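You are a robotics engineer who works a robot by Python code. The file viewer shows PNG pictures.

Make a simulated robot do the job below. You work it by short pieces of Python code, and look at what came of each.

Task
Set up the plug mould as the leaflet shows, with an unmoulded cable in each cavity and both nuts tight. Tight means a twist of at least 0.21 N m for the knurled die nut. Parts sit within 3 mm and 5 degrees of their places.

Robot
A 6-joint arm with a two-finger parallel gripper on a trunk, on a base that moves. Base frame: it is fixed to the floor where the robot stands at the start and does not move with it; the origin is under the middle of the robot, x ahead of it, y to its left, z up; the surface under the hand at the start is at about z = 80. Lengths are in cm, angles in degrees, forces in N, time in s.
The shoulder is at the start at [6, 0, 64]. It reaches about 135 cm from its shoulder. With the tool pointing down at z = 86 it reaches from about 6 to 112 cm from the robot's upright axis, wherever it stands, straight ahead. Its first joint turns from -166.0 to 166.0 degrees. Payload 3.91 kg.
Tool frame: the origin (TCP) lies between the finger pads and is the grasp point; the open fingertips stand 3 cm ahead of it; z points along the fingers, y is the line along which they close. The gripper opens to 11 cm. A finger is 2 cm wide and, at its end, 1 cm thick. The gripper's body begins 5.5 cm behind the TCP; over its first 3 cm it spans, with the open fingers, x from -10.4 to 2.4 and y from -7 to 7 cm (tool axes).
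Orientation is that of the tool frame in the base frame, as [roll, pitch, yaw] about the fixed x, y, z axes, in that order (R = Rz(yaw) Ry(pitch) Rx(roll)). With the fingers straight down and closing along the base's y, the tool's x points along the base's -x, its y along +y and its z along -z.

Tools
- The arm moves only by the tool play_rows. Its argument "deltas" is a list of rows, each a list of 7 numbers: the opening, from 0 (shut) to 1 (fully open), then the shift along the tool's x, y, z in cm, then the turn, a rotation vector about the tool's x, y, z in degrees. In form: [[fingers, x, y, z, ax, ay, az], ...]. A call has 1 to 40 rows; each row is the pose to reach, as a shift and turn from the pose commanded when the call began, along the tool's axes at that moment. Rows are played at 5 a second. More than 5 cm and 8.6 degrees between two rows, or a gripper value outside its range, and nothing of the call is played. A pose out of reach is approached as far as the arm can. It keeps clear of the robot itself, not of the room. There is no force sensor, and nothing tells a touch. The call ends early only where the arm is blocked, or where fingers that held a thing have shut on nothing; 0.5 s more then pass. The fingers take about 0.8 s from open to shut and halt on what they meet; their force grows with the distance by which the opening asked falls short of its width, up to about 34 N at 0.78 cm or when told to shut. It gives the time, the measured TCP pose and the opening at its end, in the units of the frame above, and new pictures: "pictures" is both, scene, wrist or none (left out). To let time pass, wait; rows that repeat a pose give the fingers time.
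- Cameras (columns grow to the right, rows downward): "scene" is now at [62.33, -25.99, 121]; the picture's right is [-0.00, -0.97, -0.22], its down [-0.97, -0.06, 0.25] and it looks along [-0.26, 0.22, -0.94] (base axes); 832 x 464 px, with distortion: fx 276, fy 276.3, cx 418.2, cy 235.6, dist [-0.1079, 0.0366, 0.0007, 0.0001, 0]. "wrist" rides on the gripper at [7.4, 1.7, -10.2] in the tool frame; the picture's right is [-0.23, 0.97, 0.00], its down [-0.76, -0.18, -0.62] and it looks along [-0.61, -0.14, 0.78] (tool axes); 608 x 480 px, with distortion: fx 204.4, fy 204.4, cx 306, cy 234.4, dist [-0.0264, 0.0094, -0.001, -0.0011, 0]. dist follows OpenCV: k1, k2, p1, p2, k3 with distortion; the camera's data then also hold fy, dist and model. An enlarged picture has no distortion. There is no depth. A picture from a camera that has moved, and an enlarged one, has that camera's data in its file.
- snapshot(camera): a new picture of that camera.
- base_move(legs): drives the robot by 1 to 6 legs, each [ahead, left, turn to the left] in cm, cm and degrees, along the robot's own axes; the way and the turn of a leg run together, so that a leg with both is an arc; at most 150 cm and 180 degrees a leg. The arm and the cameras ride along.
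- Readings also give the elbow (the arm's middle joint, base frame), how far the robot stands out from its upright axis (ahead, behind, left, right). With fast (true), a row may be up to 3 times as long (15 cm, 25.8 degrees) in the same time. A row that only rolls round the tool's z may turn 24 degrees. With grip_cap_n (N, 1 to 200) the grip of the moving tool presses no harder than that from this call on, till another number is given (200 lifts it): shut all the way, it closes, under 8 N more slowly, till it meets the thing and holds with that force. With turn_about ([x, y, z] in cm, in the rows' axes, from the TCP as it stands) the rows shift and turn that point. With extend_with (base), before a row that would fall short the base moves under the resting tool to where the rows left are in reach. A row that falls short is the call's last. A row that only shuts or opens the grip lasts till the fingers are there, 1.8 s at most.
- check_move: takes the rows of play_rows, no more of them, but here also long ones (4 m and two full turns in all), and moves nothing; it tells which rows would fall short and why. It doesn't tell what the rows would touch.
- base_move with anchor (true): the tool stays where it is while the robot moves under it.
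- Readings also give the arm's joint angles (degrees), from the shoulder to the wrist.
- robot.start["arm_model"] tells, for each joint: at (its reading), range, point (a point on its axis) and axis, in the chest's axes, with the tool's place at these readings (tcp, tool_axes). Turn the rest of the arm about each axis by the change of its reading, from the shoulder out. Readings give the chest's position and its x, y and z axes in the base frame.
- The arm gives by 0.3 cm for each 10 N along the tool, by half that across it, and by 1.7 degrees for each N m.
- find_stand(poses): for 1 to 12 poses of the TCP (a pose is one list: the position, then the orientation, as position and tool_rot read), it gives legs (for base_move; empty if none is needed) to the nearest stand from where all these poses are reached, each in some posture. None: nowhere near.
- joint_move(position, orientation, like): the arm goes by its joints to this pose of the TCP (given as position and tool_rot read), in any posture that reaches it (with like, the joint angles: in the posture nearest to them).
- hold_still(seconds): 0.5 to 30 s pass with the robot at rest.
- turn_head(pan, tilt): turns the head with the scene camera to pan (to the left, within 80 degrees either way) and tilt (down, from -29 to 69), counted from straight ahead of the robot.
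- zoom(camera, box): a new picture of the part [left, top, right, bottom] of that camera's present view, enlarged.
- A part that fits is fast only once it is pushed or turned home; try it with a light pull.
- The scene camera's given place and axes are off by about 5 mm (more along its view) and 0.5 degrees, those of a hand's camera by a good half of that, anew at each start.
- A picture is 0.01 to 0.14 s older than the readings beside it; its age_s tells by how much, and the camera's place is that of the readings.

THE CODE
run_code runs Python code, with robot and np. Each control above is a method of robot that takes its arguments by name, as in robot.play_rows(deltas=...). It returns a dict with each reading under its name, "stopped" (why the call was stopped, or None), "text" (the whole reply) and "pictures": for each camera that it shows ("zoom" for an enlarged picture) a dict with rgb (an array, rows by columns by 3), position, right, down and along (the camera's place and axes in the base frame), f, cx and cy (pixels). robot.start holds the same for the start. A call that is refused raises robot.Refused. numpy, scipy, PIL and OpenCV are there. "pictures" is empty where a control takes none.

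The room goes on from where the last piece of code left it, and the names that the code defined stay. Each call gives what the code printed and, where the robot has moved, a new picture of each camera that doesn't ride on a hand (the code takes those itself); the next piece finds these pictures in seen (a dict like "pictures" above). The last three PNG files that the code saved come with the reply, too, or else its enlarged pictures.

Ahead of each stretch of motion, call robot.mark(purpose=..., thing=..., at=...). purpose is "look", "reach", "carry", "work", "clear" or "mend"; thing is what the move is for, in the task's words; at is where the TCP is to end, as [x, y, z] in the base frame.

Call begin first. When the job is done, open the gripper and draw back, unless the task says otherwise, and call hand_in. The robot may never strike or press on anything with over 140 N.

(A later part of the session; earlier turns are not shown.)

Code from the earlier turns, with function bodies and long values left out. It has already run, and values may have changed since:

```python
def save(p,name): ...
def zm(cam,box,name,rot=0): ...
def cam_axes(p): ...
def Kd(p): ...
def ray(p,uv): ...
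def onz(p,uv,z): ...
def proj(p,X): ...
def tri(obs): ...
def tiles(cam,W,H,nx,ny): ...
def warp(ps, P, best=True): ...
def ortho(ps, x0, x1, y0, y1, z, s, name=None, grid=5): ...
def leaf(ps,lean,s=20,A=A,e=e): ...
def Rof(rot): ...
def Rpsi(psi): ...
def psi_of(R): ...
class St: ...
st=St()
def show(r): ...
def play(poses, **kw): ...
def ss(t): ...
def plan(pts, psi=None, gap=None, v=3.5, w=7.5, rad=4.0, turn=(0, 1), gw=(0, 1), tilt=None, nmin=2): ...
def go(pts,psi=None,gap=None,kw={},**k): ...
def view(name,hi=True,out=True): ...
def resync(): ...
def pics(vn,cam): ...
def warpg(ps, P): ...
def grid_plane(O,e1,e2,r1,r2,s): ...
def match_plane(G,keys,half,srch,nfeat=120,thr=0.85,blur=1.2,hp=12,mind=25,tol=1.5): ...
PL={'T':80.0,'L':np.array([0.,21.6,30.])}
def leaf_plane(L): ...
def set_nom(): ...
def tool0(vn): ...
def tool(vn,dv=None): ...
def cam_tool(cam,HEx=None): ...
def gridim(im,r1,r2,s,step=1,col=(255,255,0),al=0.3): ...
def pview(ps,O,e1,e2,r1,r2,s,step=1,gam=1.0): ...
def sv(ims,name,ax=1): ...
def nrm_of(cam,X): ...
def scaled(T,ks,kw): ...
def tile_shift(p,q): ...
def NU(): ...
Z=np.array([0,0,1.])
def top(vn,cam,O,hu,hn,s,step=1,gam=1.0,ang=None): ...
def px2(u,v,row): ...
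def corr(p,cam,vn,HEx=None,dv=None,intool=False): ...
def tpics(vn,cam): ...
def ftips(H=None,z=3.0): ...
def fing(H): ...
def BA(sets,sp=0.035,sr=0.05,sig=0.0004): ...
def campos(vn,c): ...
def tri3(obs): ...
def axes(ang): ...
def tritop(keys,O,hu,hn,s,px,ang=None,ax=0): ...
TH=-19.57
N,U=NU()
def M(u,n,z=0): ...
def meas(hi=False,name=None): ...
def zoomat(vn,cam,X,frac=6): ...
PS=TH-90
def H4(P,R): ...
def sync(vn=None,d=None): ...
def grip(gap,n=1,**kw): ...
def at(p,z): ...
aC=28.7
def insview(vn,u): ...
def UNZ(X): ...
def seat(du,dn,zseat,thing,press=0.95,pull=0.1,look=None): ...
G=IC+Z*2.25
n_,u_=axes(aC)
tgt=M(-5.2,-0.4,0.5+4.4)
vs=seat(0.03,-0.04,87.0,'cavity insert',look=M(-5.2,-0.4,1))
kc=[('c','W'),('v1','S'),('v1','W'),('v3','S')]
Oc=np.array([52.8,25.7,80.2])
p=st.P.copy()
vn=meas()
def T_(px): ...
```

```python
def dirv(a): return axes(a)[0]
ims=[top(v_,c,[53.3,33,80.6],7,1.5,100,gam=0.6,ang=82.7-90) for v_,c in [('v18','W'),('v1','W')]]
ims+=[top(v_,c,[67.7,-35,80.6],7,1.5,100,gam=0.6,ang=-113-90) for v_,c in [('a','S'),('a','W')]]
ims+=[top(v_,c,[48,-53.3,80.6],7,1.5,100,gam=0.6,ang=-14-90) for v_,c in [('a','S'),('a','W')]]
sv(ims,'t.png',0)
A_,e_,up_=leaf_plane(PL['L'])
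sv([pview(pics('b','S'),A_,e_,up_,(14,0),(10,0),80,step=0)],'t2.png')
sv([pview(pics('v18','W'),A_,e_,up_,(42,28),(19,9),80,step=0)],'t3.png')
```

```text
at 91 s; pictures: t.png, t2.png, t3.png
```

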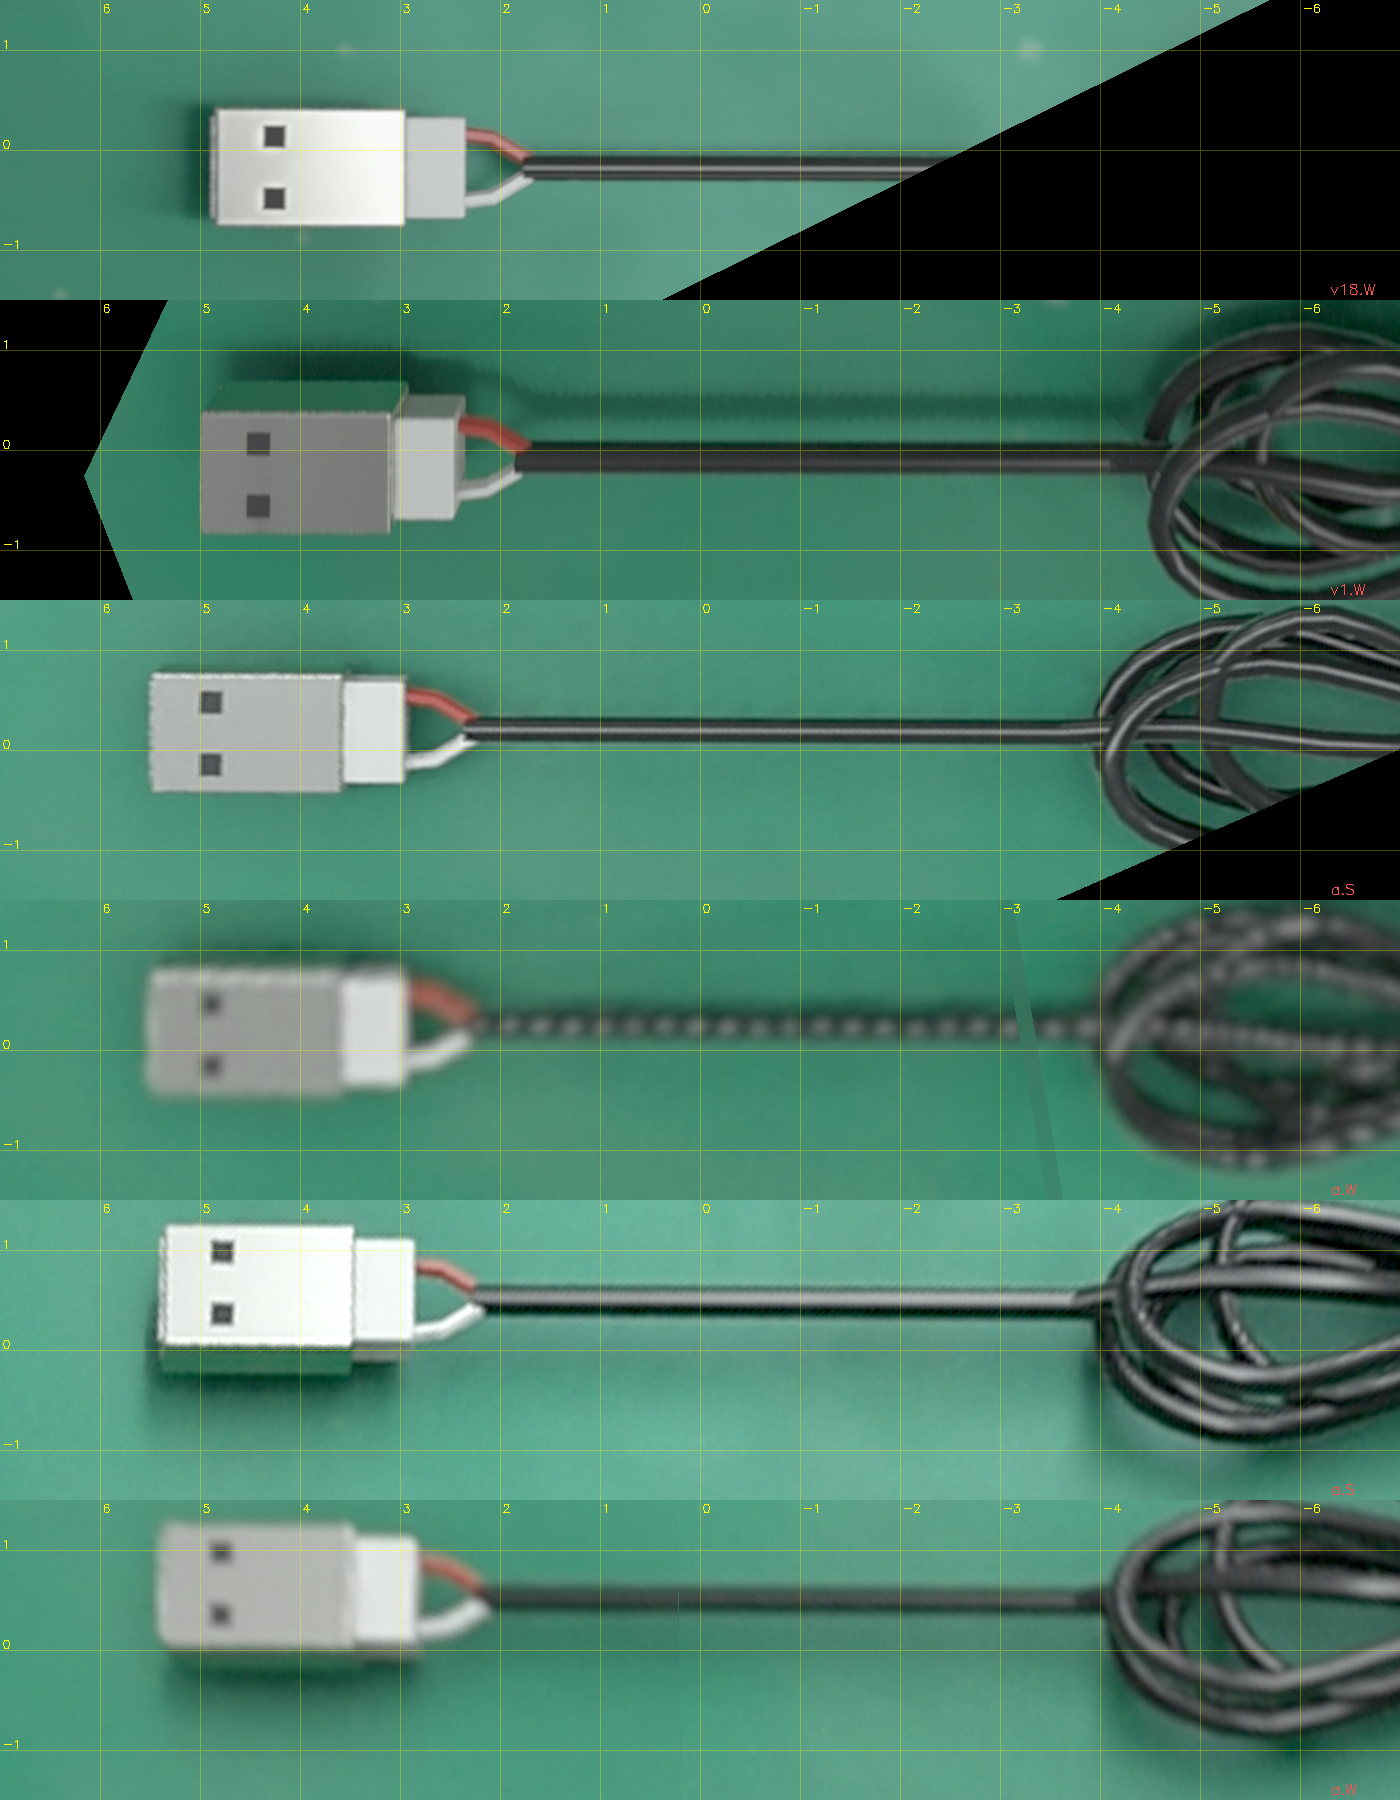

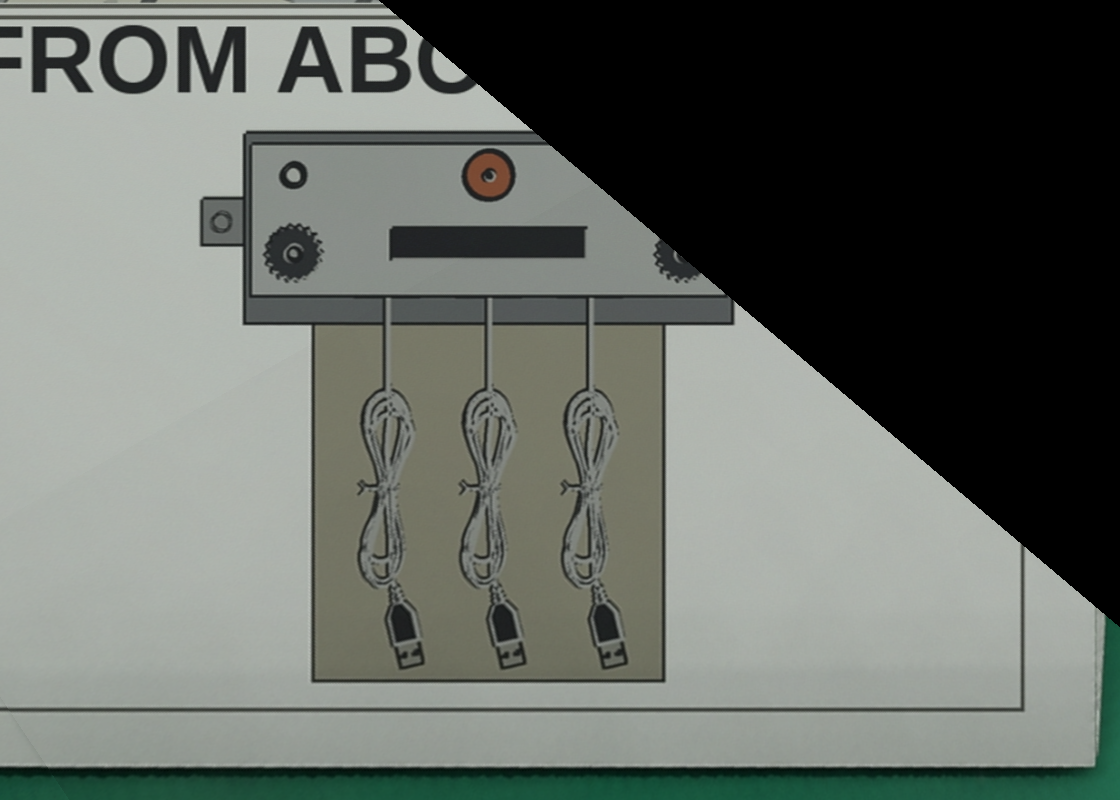

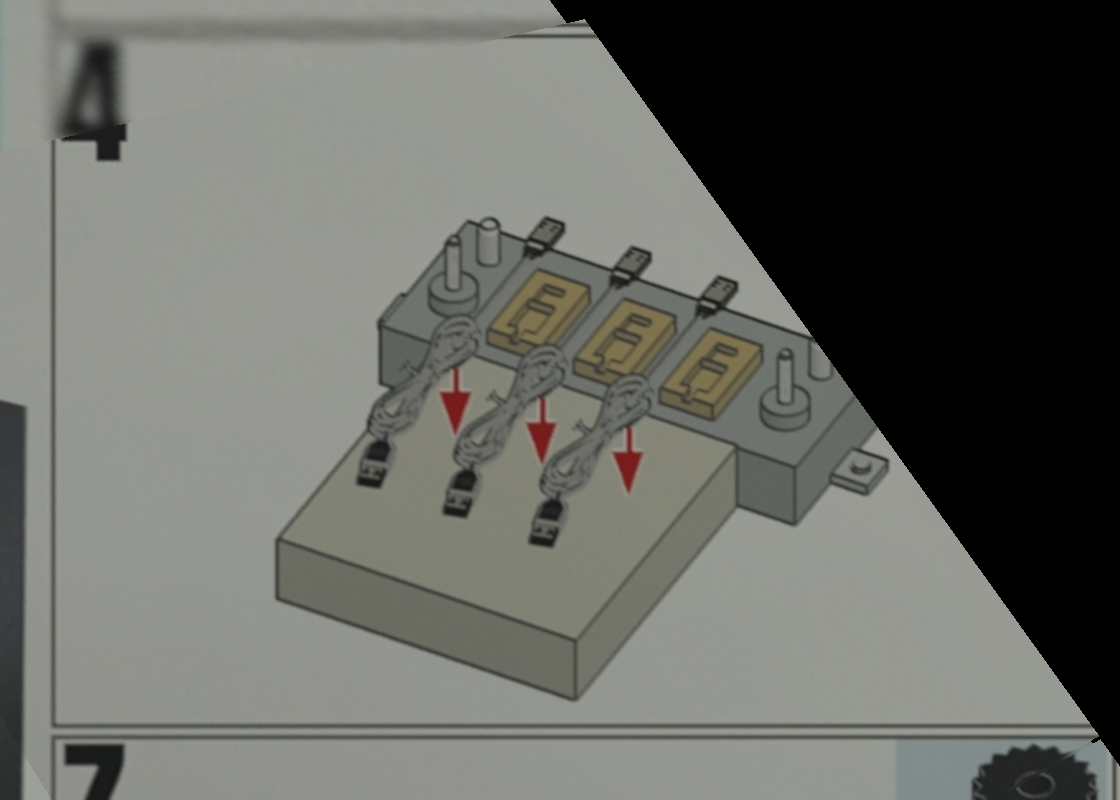

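```python
CAB={1:(np.array([53.3,33,80.43])+4.9*dirv(82.7)-0.18*dirv(-7.3),82.7),
     2:(np.array([67.7,-35,80.43])+5.5*dirv(-113)+0.17*dirv(-203),-113.1),
     3:(np.array([48,-53.3,80.43])+5.38*dirv(-14)+0.63*dirv(-104),-14.4)}
SG=7.2
def cab_reach(i,via=[]):
    tip,a=CAB[i]; G=tip-SG*dirv(a)+Z*2.65
    robot.mark(purpose='reach',thing='unmoulded cable',at=list(G))
    r=go([at(st.P,95)]+via+[at(G,95),G+Z*2],psi=a,gap=2.5,v=3.8,w=8.3,rad=5,gw=(0.15,0.6),turn=(0.08,0.92))
    vn=meas(True)
    sv([top(vn,c,tip-SG*dirv(a),8,1.5,90,gam=0.7,ang=a-90) for c in 'SW'],'t.png',0)
    return vn
vn=cab_reach(2)
```

```text
t 95.4 pos [68.45, -33.49, 85.2] rot [-180.0, -0.1, 67.1] psi -112.90 gap 2.47 j [28.3, 12.6, 0.0, 97.8, 0.1, 69.3, 84.7] stopped None
   cmd [ 68.22 -33.37  85.08] err [ 0.23 -0.12  0.12] rot err [ 0.09 -0.04  0.2 ]
v28 tool [ 68.4  -33.47  85.18] mould u,n,z [-21.43  25.1    1.35] psi -113.02 tilt [ 0.14 -0.05  0.  ] err [ 0.18 -0.1   0.1 ]
at 95 s; pictures: scene, t.png
```

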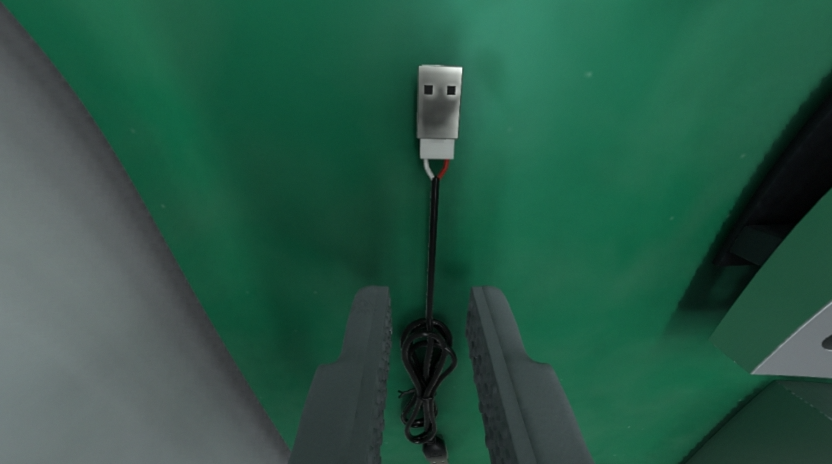

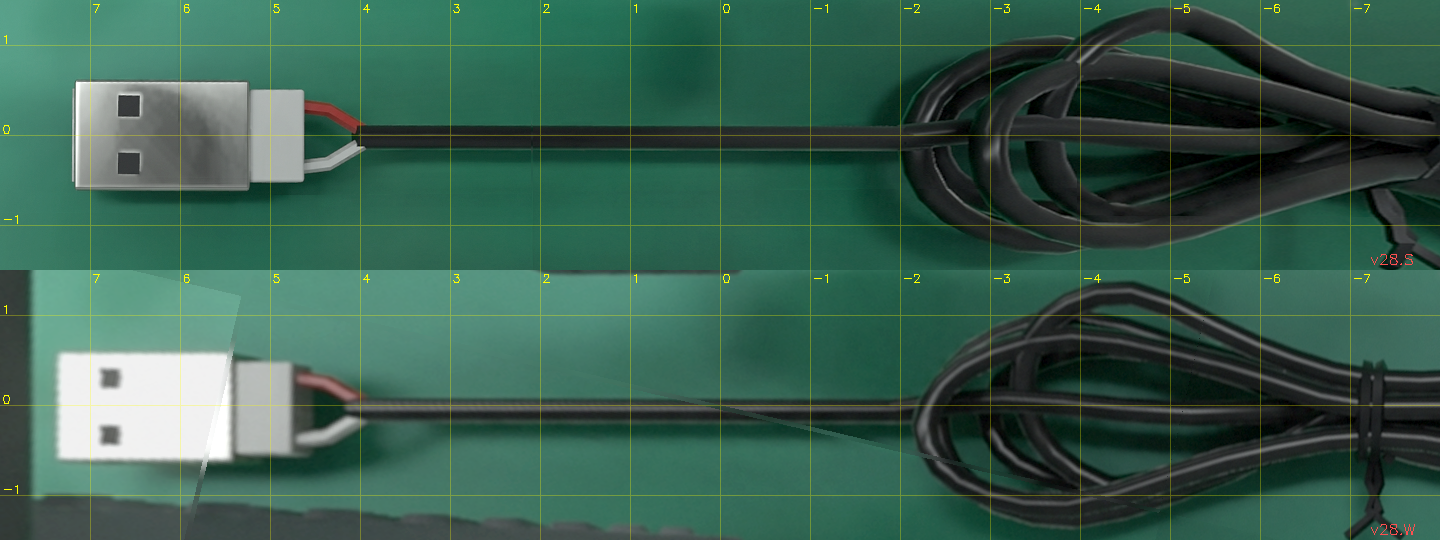

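```python
def cab_grasp(i,lat=0,da=0,k=0.7):
    tip,a=CAB[i]; G=tip-SG*dirv(a)+Z*2.62+lat*dirv(a-90)
    e_=tool(st.vn)[0]-st.P
    r=go([G-e_*np.array([k,k,1])],psi=a+da,gap=1.6,v=1.2)
    vn=meas()
    r=grip(0)
    return r
r=cab_grasp(2,-0.04,-0.3)
robot.mark(purpose='carry',thing='unmoulded cable',at=list(M(0,1.35-SG,3.35)))
r=go([st.P+Z*4],v=1.6)
vn=meas(True)
sv([pview(tpics(vn,c),[0,0,2.4],[1,0,0],[0,1,0],(-8,10),(-1.7,1.7),85,gam=0.7) for c in 'SW'],'t.png',0)
```

```text
t 96.4 pos [68.23, -33.41, 83.11] rot [-179.9, -0.1, 67.1] psi -112.90 gap 1.55 j [28.3, 13.1, 0.0, 99.5, 0.1, 67.3, 84.7] stopped None
   cmd [ 68.13 -33.32  82.95] err [ 0.1  -0.09  0.16] rot err [0.13 0.05 0.5 ]
v29 tool [ 68.23 -33.39  83.05] mould u,n,z [-21.41  24.92  -0.78] psi -113.01 tilt [0.2  0.01 0.  ] err [ 0.1  -0.07  0.09]
t 97.3 pos [68.25, -33.39, 83.07] rot [179.9, 0.0, 66.5] psi -113.50 gap 0.13 j [28.2, 13.0, 0.0, 99.6, 0.2, 67.0, 85.1] stopped None
   cmd [ 68.13 -33.32  82.95] err [ 0.12 -0.07  0.12] rot err [-0.04 -0.09 -0.1 ]
t 98.6 pos [68.25, -33.48, 86.81] rot [179.9, 0.0, 66.5] psi -113.50 gap 0.13 j [28.3, 12.0, 0.0, 96.7, 0.2, 71.0, 85.0] stopped None
   cmd [ 68.13 -33.32  86.95] err [ 0.12 -0.16 -0.14] rot err [-0.04 -0.09 -0.1 ]
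v30 tool [ 68.27 -33.36  86.89] mould u,n,z [-21.37  24.94   3.06] psi -113.44 tilt [ 0.13 -0.13 -0.  ] err [ 0.14 -0.04 -0.07]
at 99 s; pictures: scene, t.png
```

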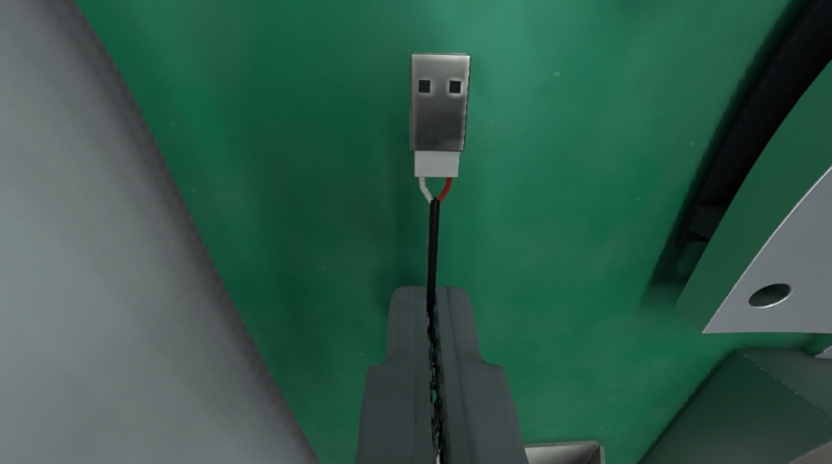

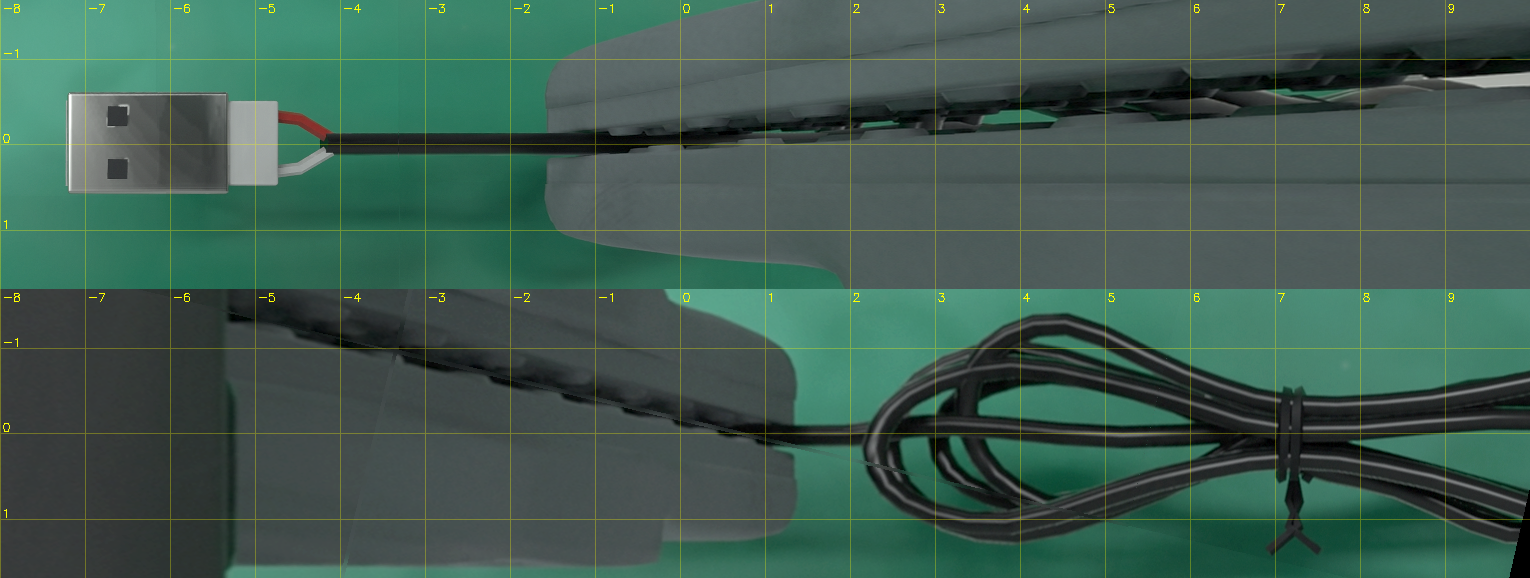

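```python
def cabview(vn,u):
    zoomat(vn,'S',M(u,-0.4,1),2.5)
    sv([np.hstack([top(vn,'S',M(u,-0.4,1.0),2.2,3.2,120,step=0.5,gam=0.8),pview(tpics(vn,'S'),[0,0,2.4],[0,1,0],[1,0,0],(2.2,-2.2),(-8.4,-2),120,step=0.5,gam=0.8)[:768]]),
        pview(tpics(vn,'W'),[0,0,2.4],[1,0,0],[0,1,0],(0,10),(-1.7,1.7),85,gam=0.7)],'t.png',0)
tgt=M(0,1.36-SG,4.4)
robot.mark(purpose='carry',thing='unmoulded cable',at=list(tgt-Z*1.05))
r=go([at(st.P,95),at(M(-19,7),95),at(tgt,95),tgt],psi=TH,v=3.0,w=6.5,rad=[4,8,3],turn=(0.2,0.85))
vn=meas(True); cabview(vn,0)
```

```text
t 104.6 pos [46.43, -2.9, 88.29] rot [179.9, 0.3, 160.3] psi -19.70 gap 0.13 j [4.1, -17.2, 0.0, 125.8, 0.1, 70.9, 15.6] stopped None
   cmd [46.42 -2.91 88.23] err [0.01 0.01 0.06] rot err [-0.01 -0.32 -0.13]
v31 tool [46.43 -2.88 88.29] mould u,n,z [ 0.04 -5.85  4.46] psi -19.73 tilt [ 0.03 -0.25  0.  ] err [0.   0.04 0.06]
at 105 s; pictures: scene, t.png
```

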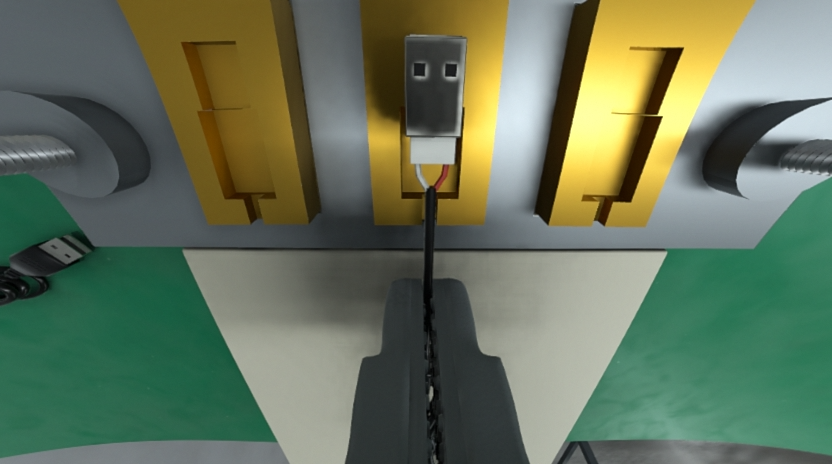

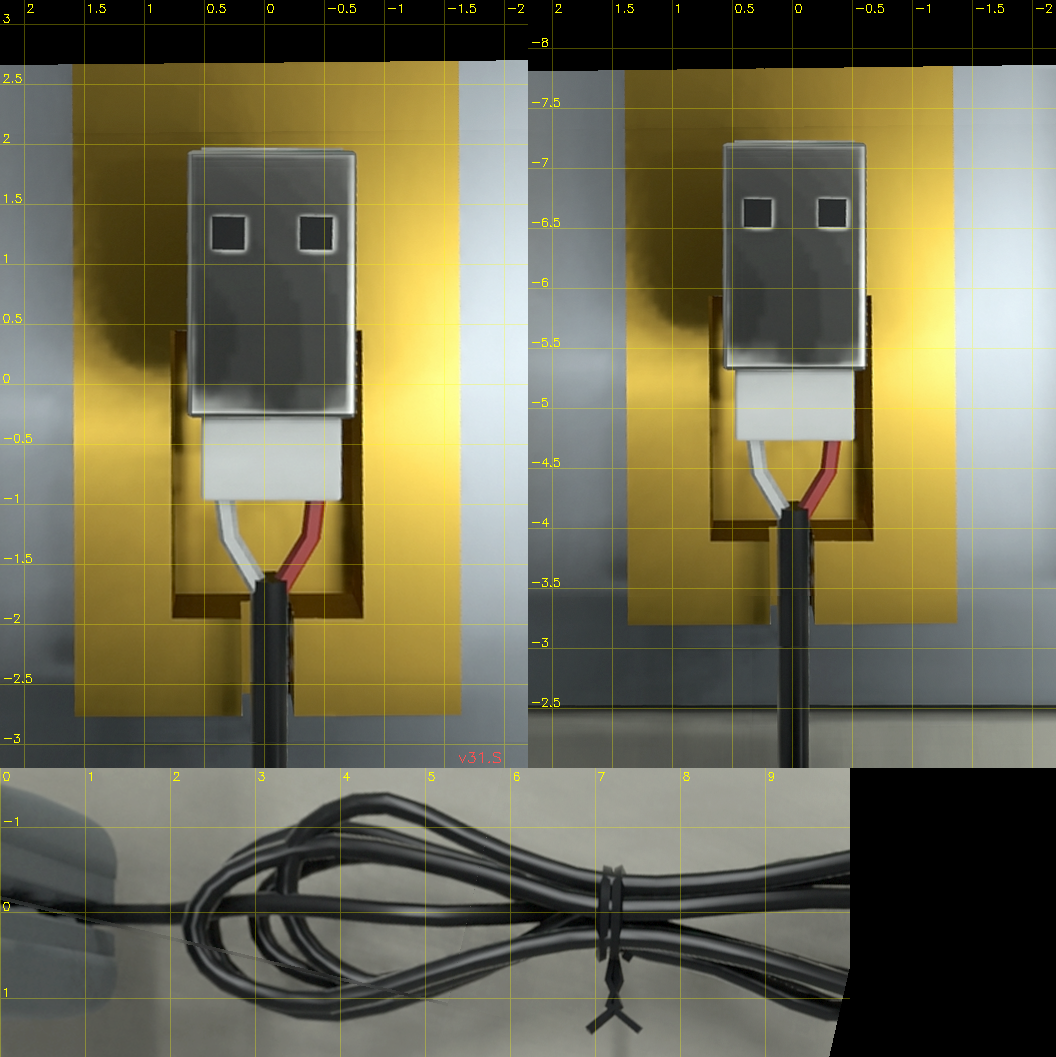

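```python
def cab_lower(du,dn,u,over=0.12):
    ez=tool(st.vn)[0][2]-st.P[2]; p=st.P+du*U+dn*N
    r=go([p-Z*0.25,at(p,87.15-over-ez)],v=0.4,rad=0.1)
    vn=meas(True); cabview(vn,u); return vn
vn=cab_lower(-0.025,0.0,0)
```

```text
t 106.1 pos [46.48, -2.99, 87.5] rot [180.0, 0.7, 160.3] psi -19.70 gap 0.13 j [4.2, -16.9, 0.0, 126.5, -0.1, 69.8, 15.6] stopped None
   cmd [46.42 -2.94 86.97] err [ 0.06 -0.05  0.53] rot err [-0.24 -0.66 -0.13]
v32 tool [46.46 -2.97 87.5 ] mould u,n,z [-0.05 -5.79  3.67] psi -19.72 tilt [-0.13 -0.52  0.  ] err [ 0.04 -0.04  0.53]
at 106 s; pictures: scene, t.png
```

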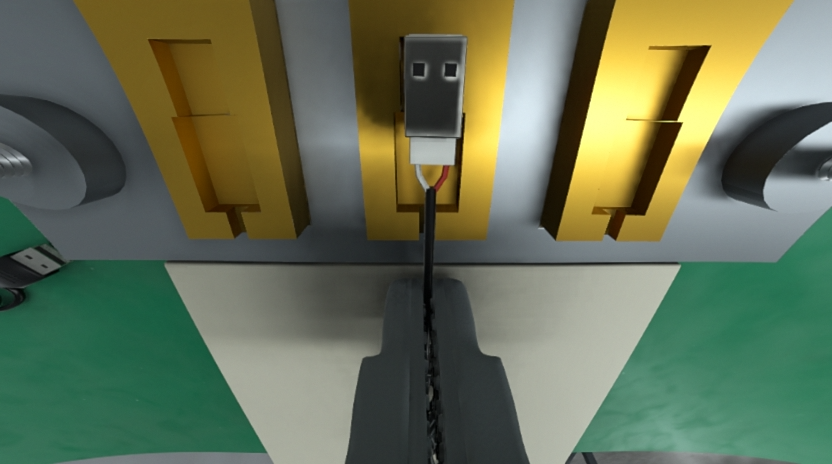

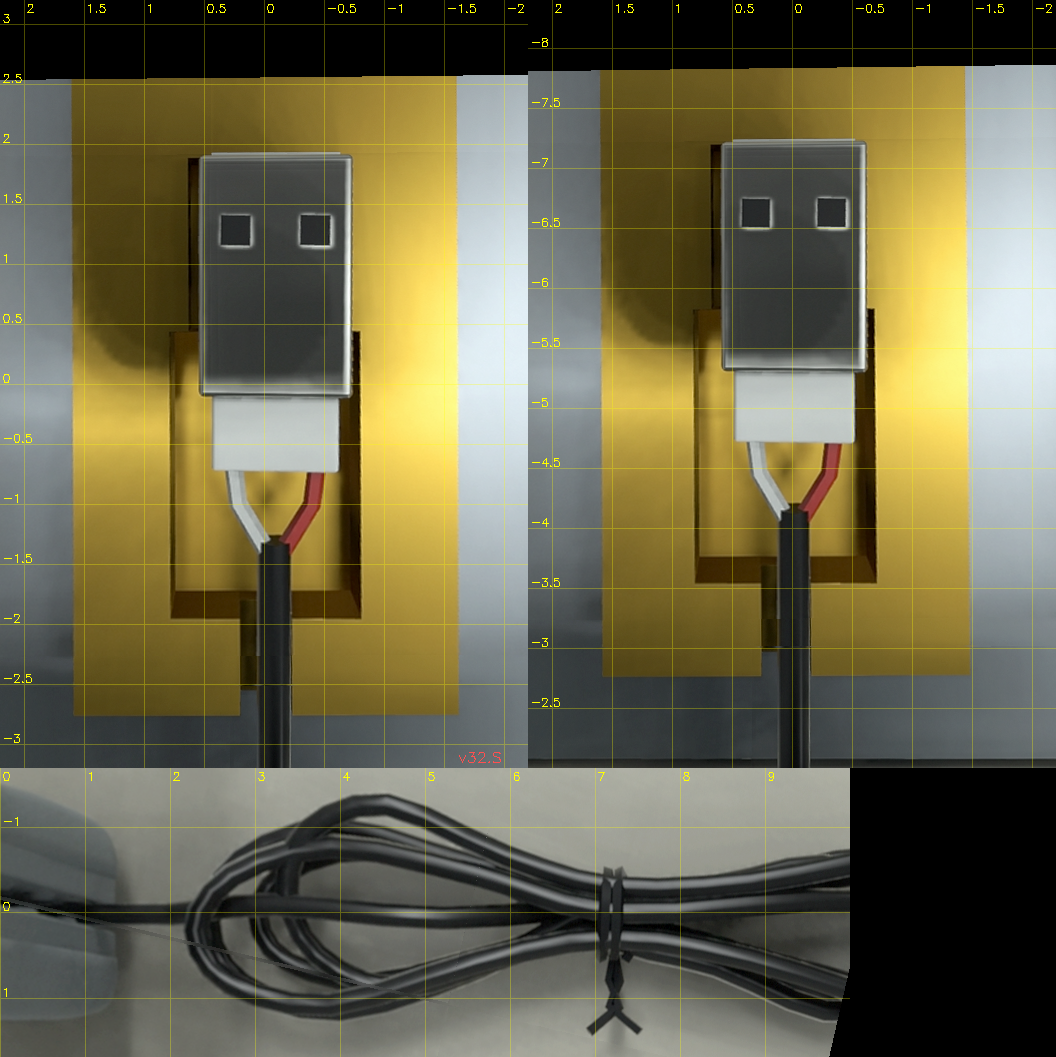

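```python
robot.mark(purpose='mend',thing='unmoulded cable',at=list(at(st.P,87.15)))
p=st.P+0.05*U-0.06*N
r=go([at(st.P,87.5),at(p,87.55)],v=0.4,rad=0.05)
vn=meas(); cabview(vn,0)
```

```text
t 106.7 pos [46.49, -2.97, 87.51] rot [179.9, 0.6, 160.2] psi -19.80 gap 0.13 j [4.1, -17.0, 0.0, 126.5, -0.1, 69.8, 15.7] stopped None
   cmd [46.38 -2.87 87.55] err [ 0.11 -0.1  -0.04] rot err [-0.11 -0.6  -0.23]
v33 tool [46.46 -2.95 87.51] mould u,n,z [-0.02 -5.79  3.68] psi -19.80 tilt [-0.09 -0.48  0.  ] err [ 0.09 -0.08 -0.04]
at 107 s; pictures: scene, t.png
```

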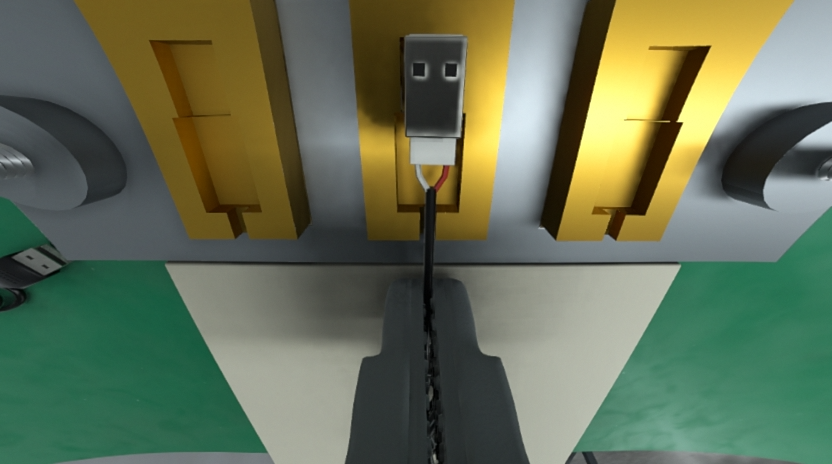

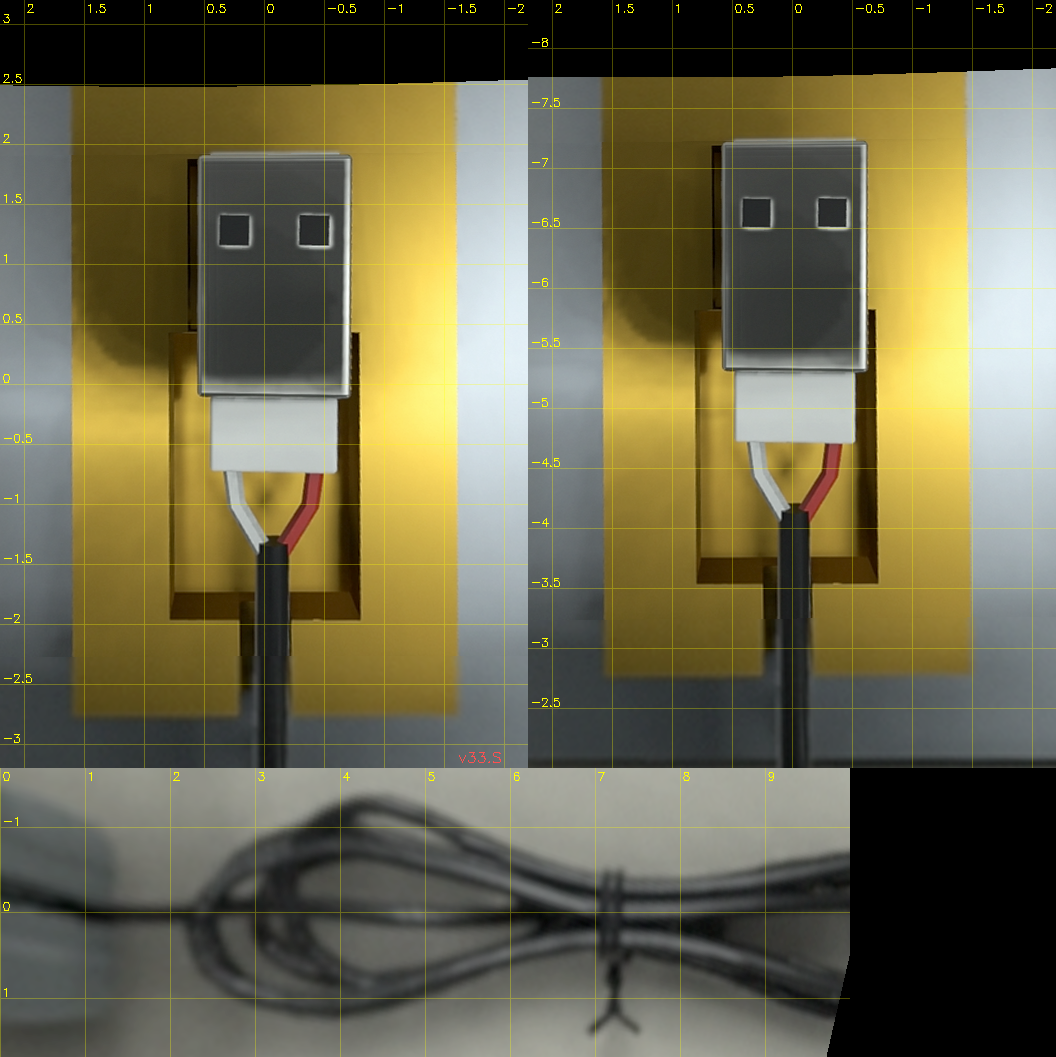

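```python
p=st.P+0.04*U-0.05*N
r=play([(at(p,87.68),st.R,0),(at(p,87.6),st.R,0),(at(p,87.45),st.R,0),(at(p,87.28),st.R,0)])
vn=meas(); cabview(vn,0)
```

```text
t 107.9 pos [46.37, -2.84, 87.35] rot [179.9, 0.1, 160.3] psi -19.70 gap 0.13 j [4.1, -16.9, 0.0, 126.6, 0.1, 70.0, 15.6] stopped None
   cmd [46.34 -2.81 87.28] err [ 0.03 -0.03  0.07] rot err [ 0.06 -0.13 -0.13]
v34 tool [46.35 -2.84 87.35] mould u,n,z [ 0.04 -5.94  3.52] psi -19.69 tilt [ 0.12 -0.05  0.  ] err [ 0.   -0.03  0.07]
at 108 s; pictures: scene, t.png
```

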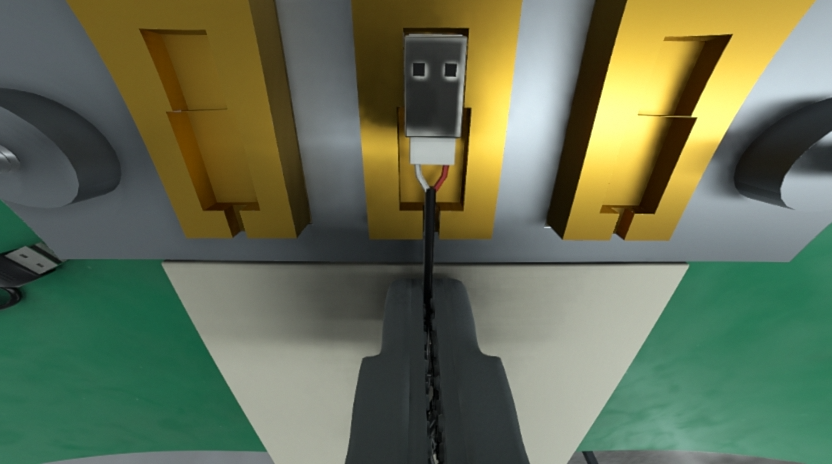

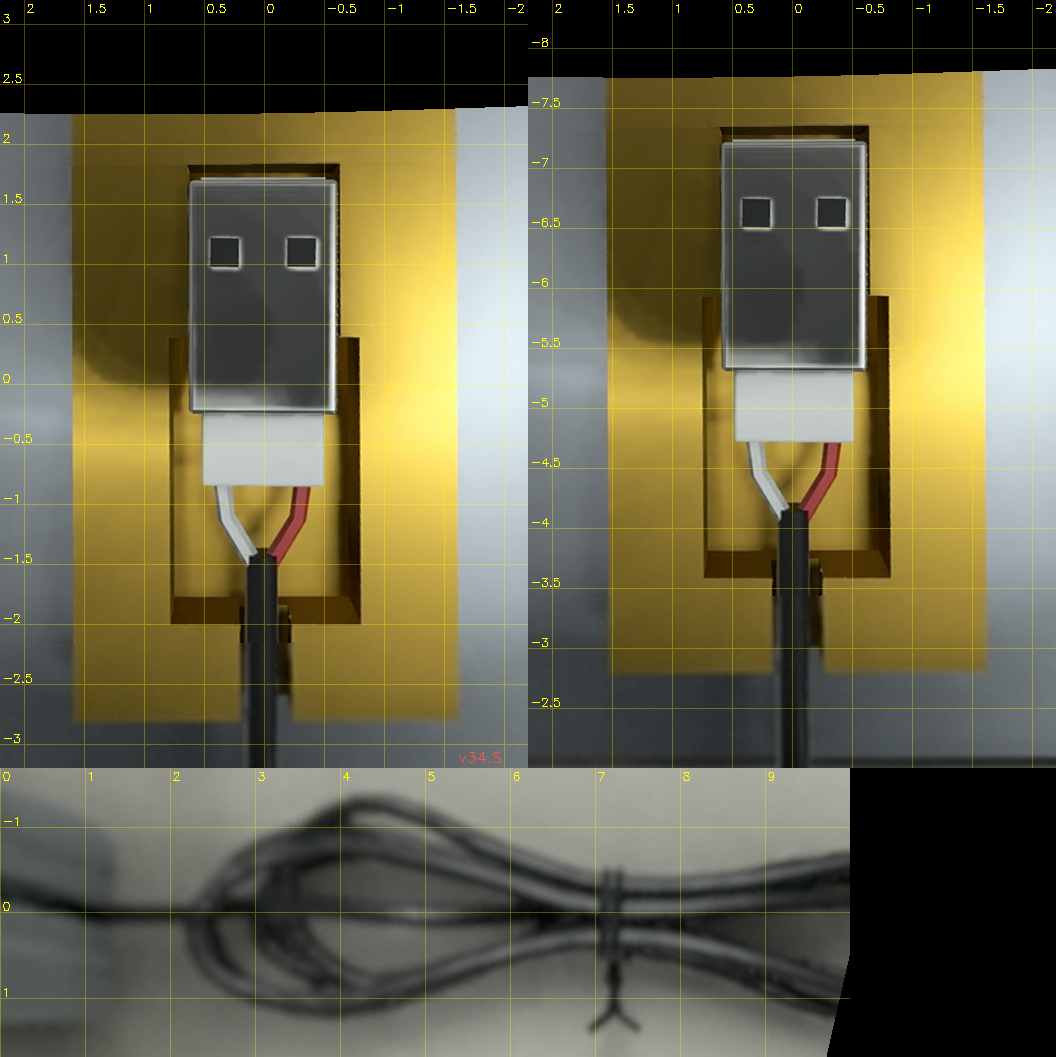

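```python
robot.mark(purpose='work',thing='unmoulded cable',at=list(at(st.P,87.1)))
p=st.P+0.05*N-0.01*U
r=go([at(p,86.7)],v=0.3)
vn=meas(True); cabview(vn,0)
```

```text
t 108.5 pos [46.33, -2.78, 87.14] rot [179.8, 0.0, 160.3] psi -19.70 gap 0.13 j [4.1, -16.7, 0.0, 126.7, 0.2, 69.9, 15.5] stopped None
   cmd [46.39 -2.84 86.7 ] err [-0.06  0.06  0.44] rot err [ 0.19 -0.07 -0.13]
v35 tool [46.37 -2.83 87.21] mould u,n,z [ 0.06 -5.92  3.38] psi -19.70 tilt [ 0.22 -0.02 -0.  ] err [-0.02  0.02  0.51]
at 108 s; pictures: scene, t.png
```

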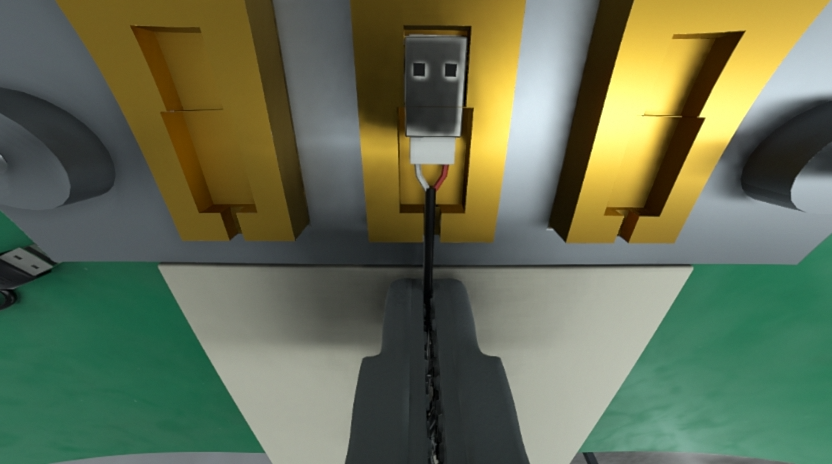

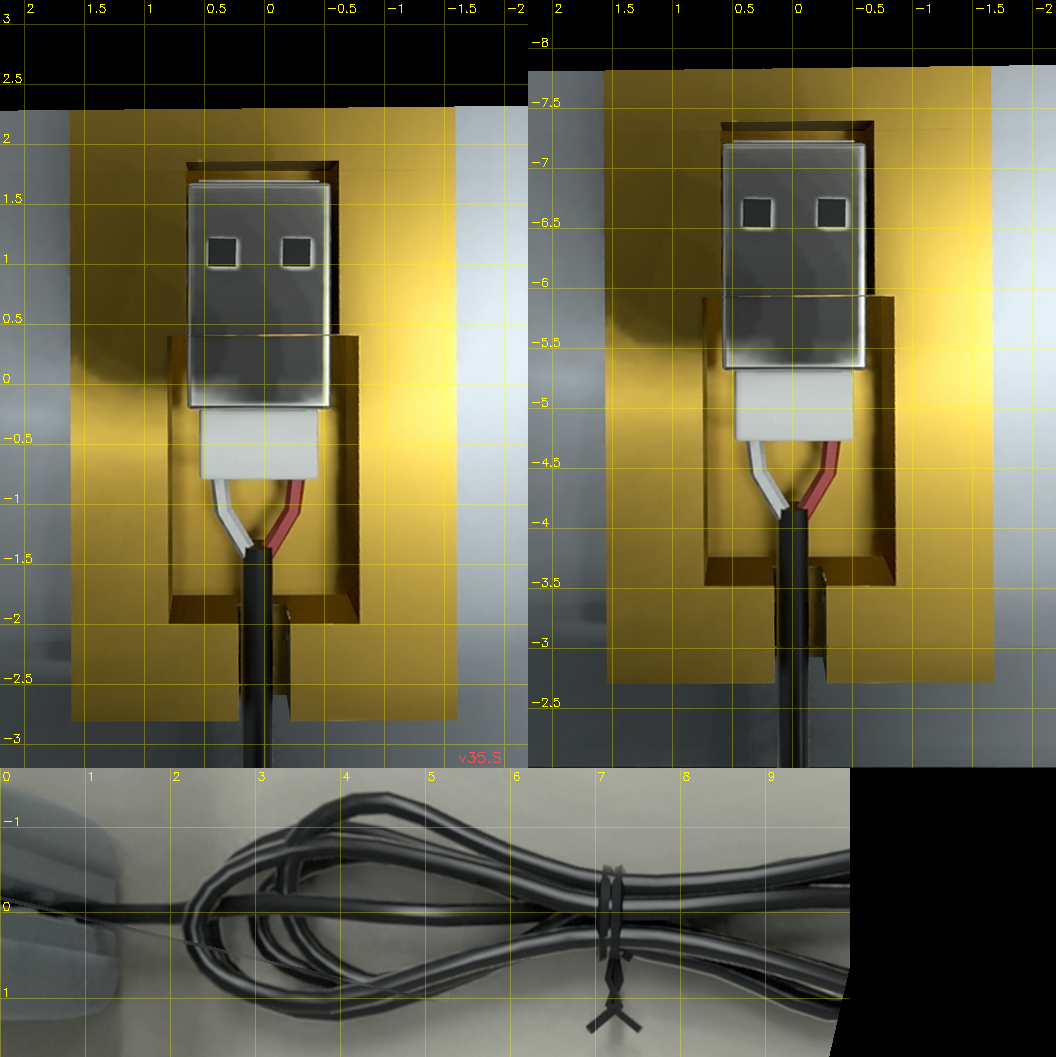

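```python
def cab_release():
    z=tool(st.vn)[0][2]
    robot.mark(purpose='clear',thing='unmoulded cable',at=list(at(st.P,95)))
    return play([(at(st.P,z-0.15),st.R,0),(at(st.P,z-0.1),st.R,1.6/11)])
r=cab_release()
vn=meas(); cabview(vn,0); import shutil; shutil.copy('t.png','t0.png')
vn=cab_reach(3)
```

```text
t 109.1 pos [46.47, -2.85, 87.22] rot [180.0, -0.1, 160.3] psi -19.70 gap 1.59 j [4.2, -16.6, 0.0, 126.6, 0.2, 70.0, 15.5] stopped None
   cmd [46.39 -2.84 87.11] err [ 0.08 -0.01  0.11] rot err [ 0.03  0.09 -0.13]
v36 tool [46.48 -2.85 87.19] mould u,n,z [ 0.08 -5.81  3.36] psi -19.73 tilt [ 0.16  0.15 -0.  ] err [ 0.1  -0.01  0.08]
t 114.2 pos [46.25, -53.65, 85.06] rot [179.9, 0.0, 165.8] psi -14.20 gap 2.49 j [53.2, 9.2, 0.0, 102.5, 0.1, 68.1, -38.9] stopped None
   cmd [ 46.09 -53.42  85.08] err [ 0.16 -0.23 -0.02] rot err [ 0.1  -0.02  0.2 ]
v37 tool [ 46.23 -53.6   85.03] mould u,n,z [-47.82  10.95   1.2 ] psi -14.28 tilt [ 0.12  0.04 -0.  ] err [ 0.14 -0.18 -0.05]
at 114 s; pictures: scene, t0.png, t.png
```

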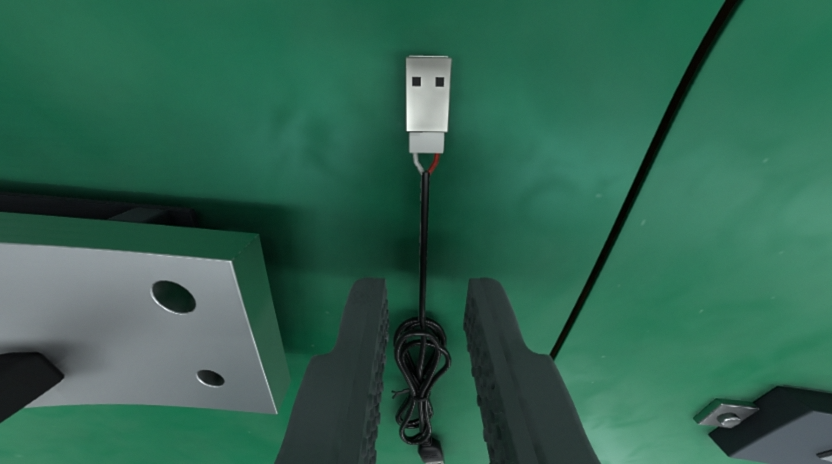

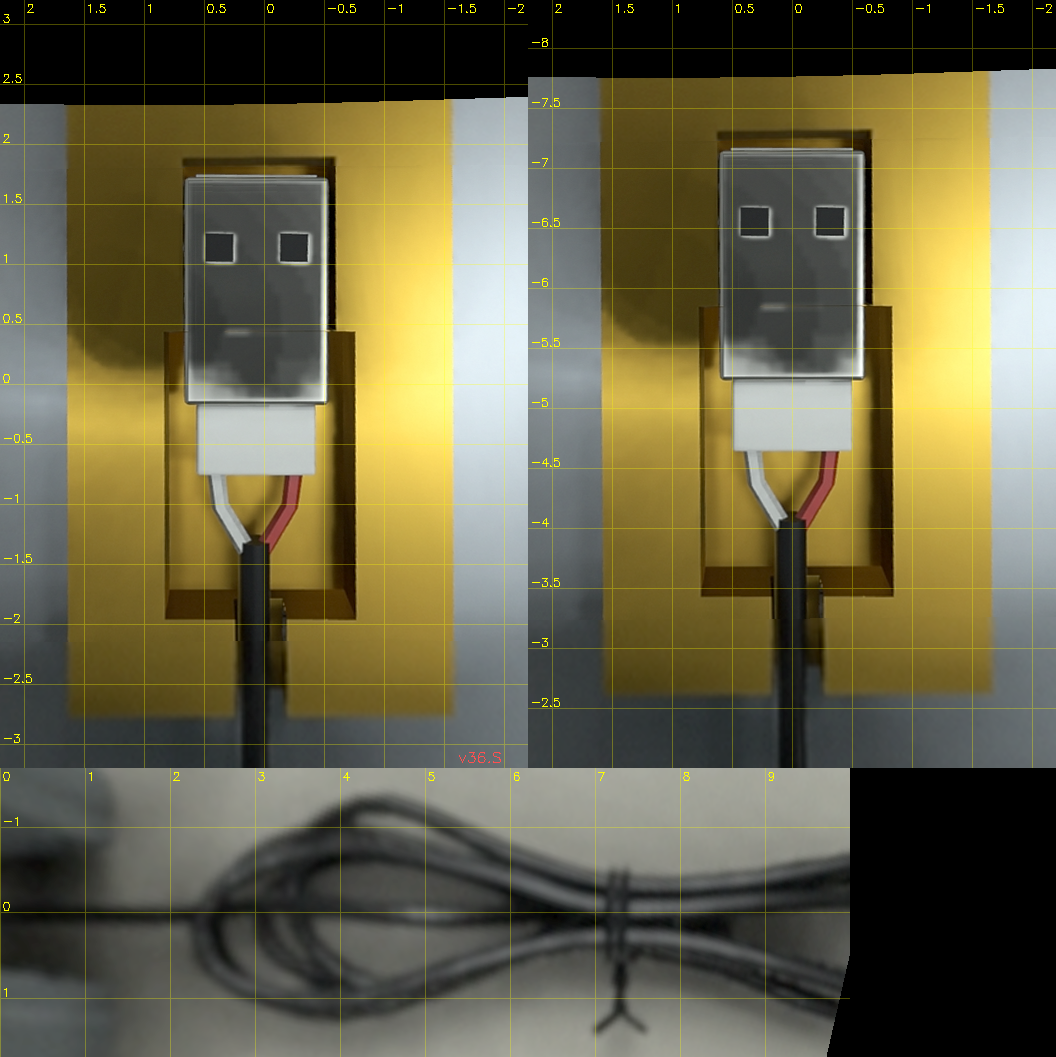

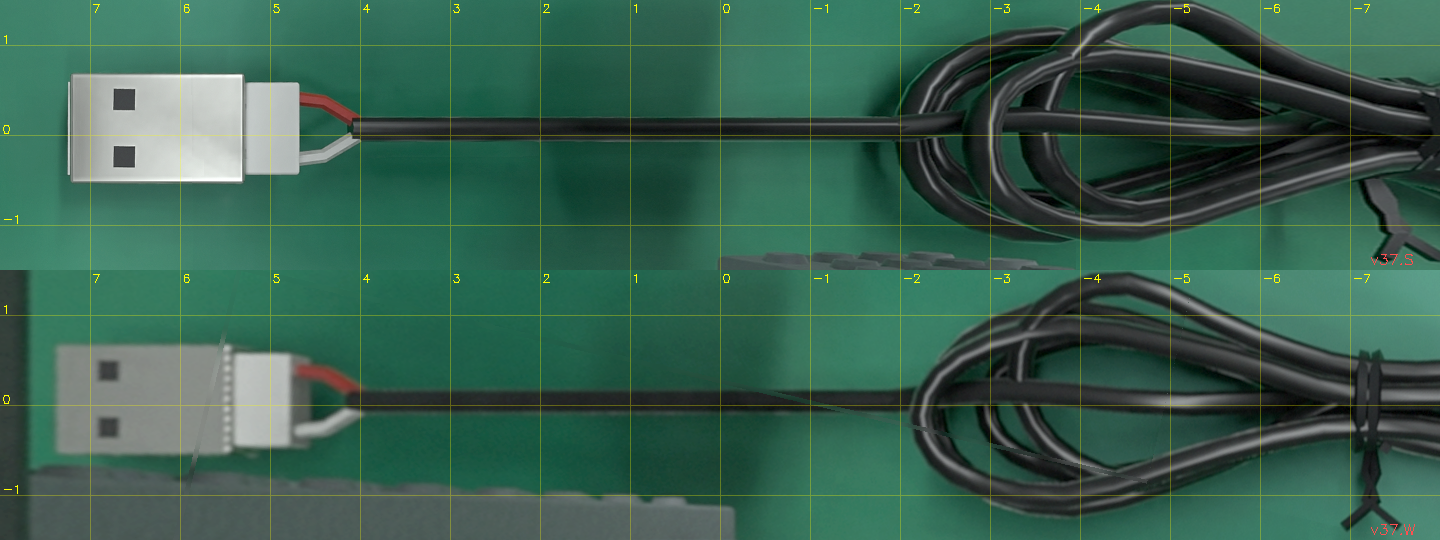

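```python
vP=vn
r=cab_grasp(3,0.06,-0.1)
tgt=M(-5.2,1.30-SG,4.0)
robot.mark(purpose='carry',thing='unmoulded cable',at=list(tgt-Z*0.65))
r=go([at(st.P,96),at(tgt,96),tgt],psi=TH,v=3.0,w=6.5,rad=[4,3],turn=(0.2,0.85))
vn=meas(True); cabview(vn,-5.2)
```

```text
t 115.1 pos [46.08, -53.38, 83.05] rot [179.9, -0.1, 165.8] psi -14.20 gap 1.57 j [53.1, 9.7, 0.0, 104.0, 0.1, 66.3, -38.9] stopped None
   cmd [ 45.98 -53.36  83.1 ] err [ 0.1  -0.02 -0.05] rot err [0.12 0.07 0.3 ]
v38 tool [ 46.11 -53.38  83.12] mould u,n,z [-47.66  10.77  -0.71] psi -14.28 tilt [ 0.18  0.13 -0.  ] err [ 0.12 -0.03  0.02]
t 115.7 pos [46.07, -53.33, 83.02] rot [179.8, 0.4, 165.7] psi -14.30 gap 0.17 j [53.2, 9.5, 0.0, 104.2, 0.4, 65.9, -39.1] stopped None
   cmd [ 45.98 -53.36  83.1 ] err [ 0.09  0.03 -0.08] rot err [ 0.09 -0.44  0.2 ]
t 121.7 pos [44.62, -7.79, 87.71] rot [179.8, 0.2, 160.7] psi -19.30 gap 0.17 j [11.4, -18.1, 0.0, 127.1, 0.2, 70.7, 7.8] stopped None
   cmd [44.63 -7.79 87.83] err [-0.01  0.   -0.12] rot err [ 0.12 -0.26  0.27]
v39 tool [44.62 -7.76 87.74] mould u,n,z [-5.17 -5.92  3.91] psi -19.32 tilt [ 0.14 -0.2   0.  ] err [-0.01  0.04 -0.09]
at 122 s; pictures: scene, t.png
```

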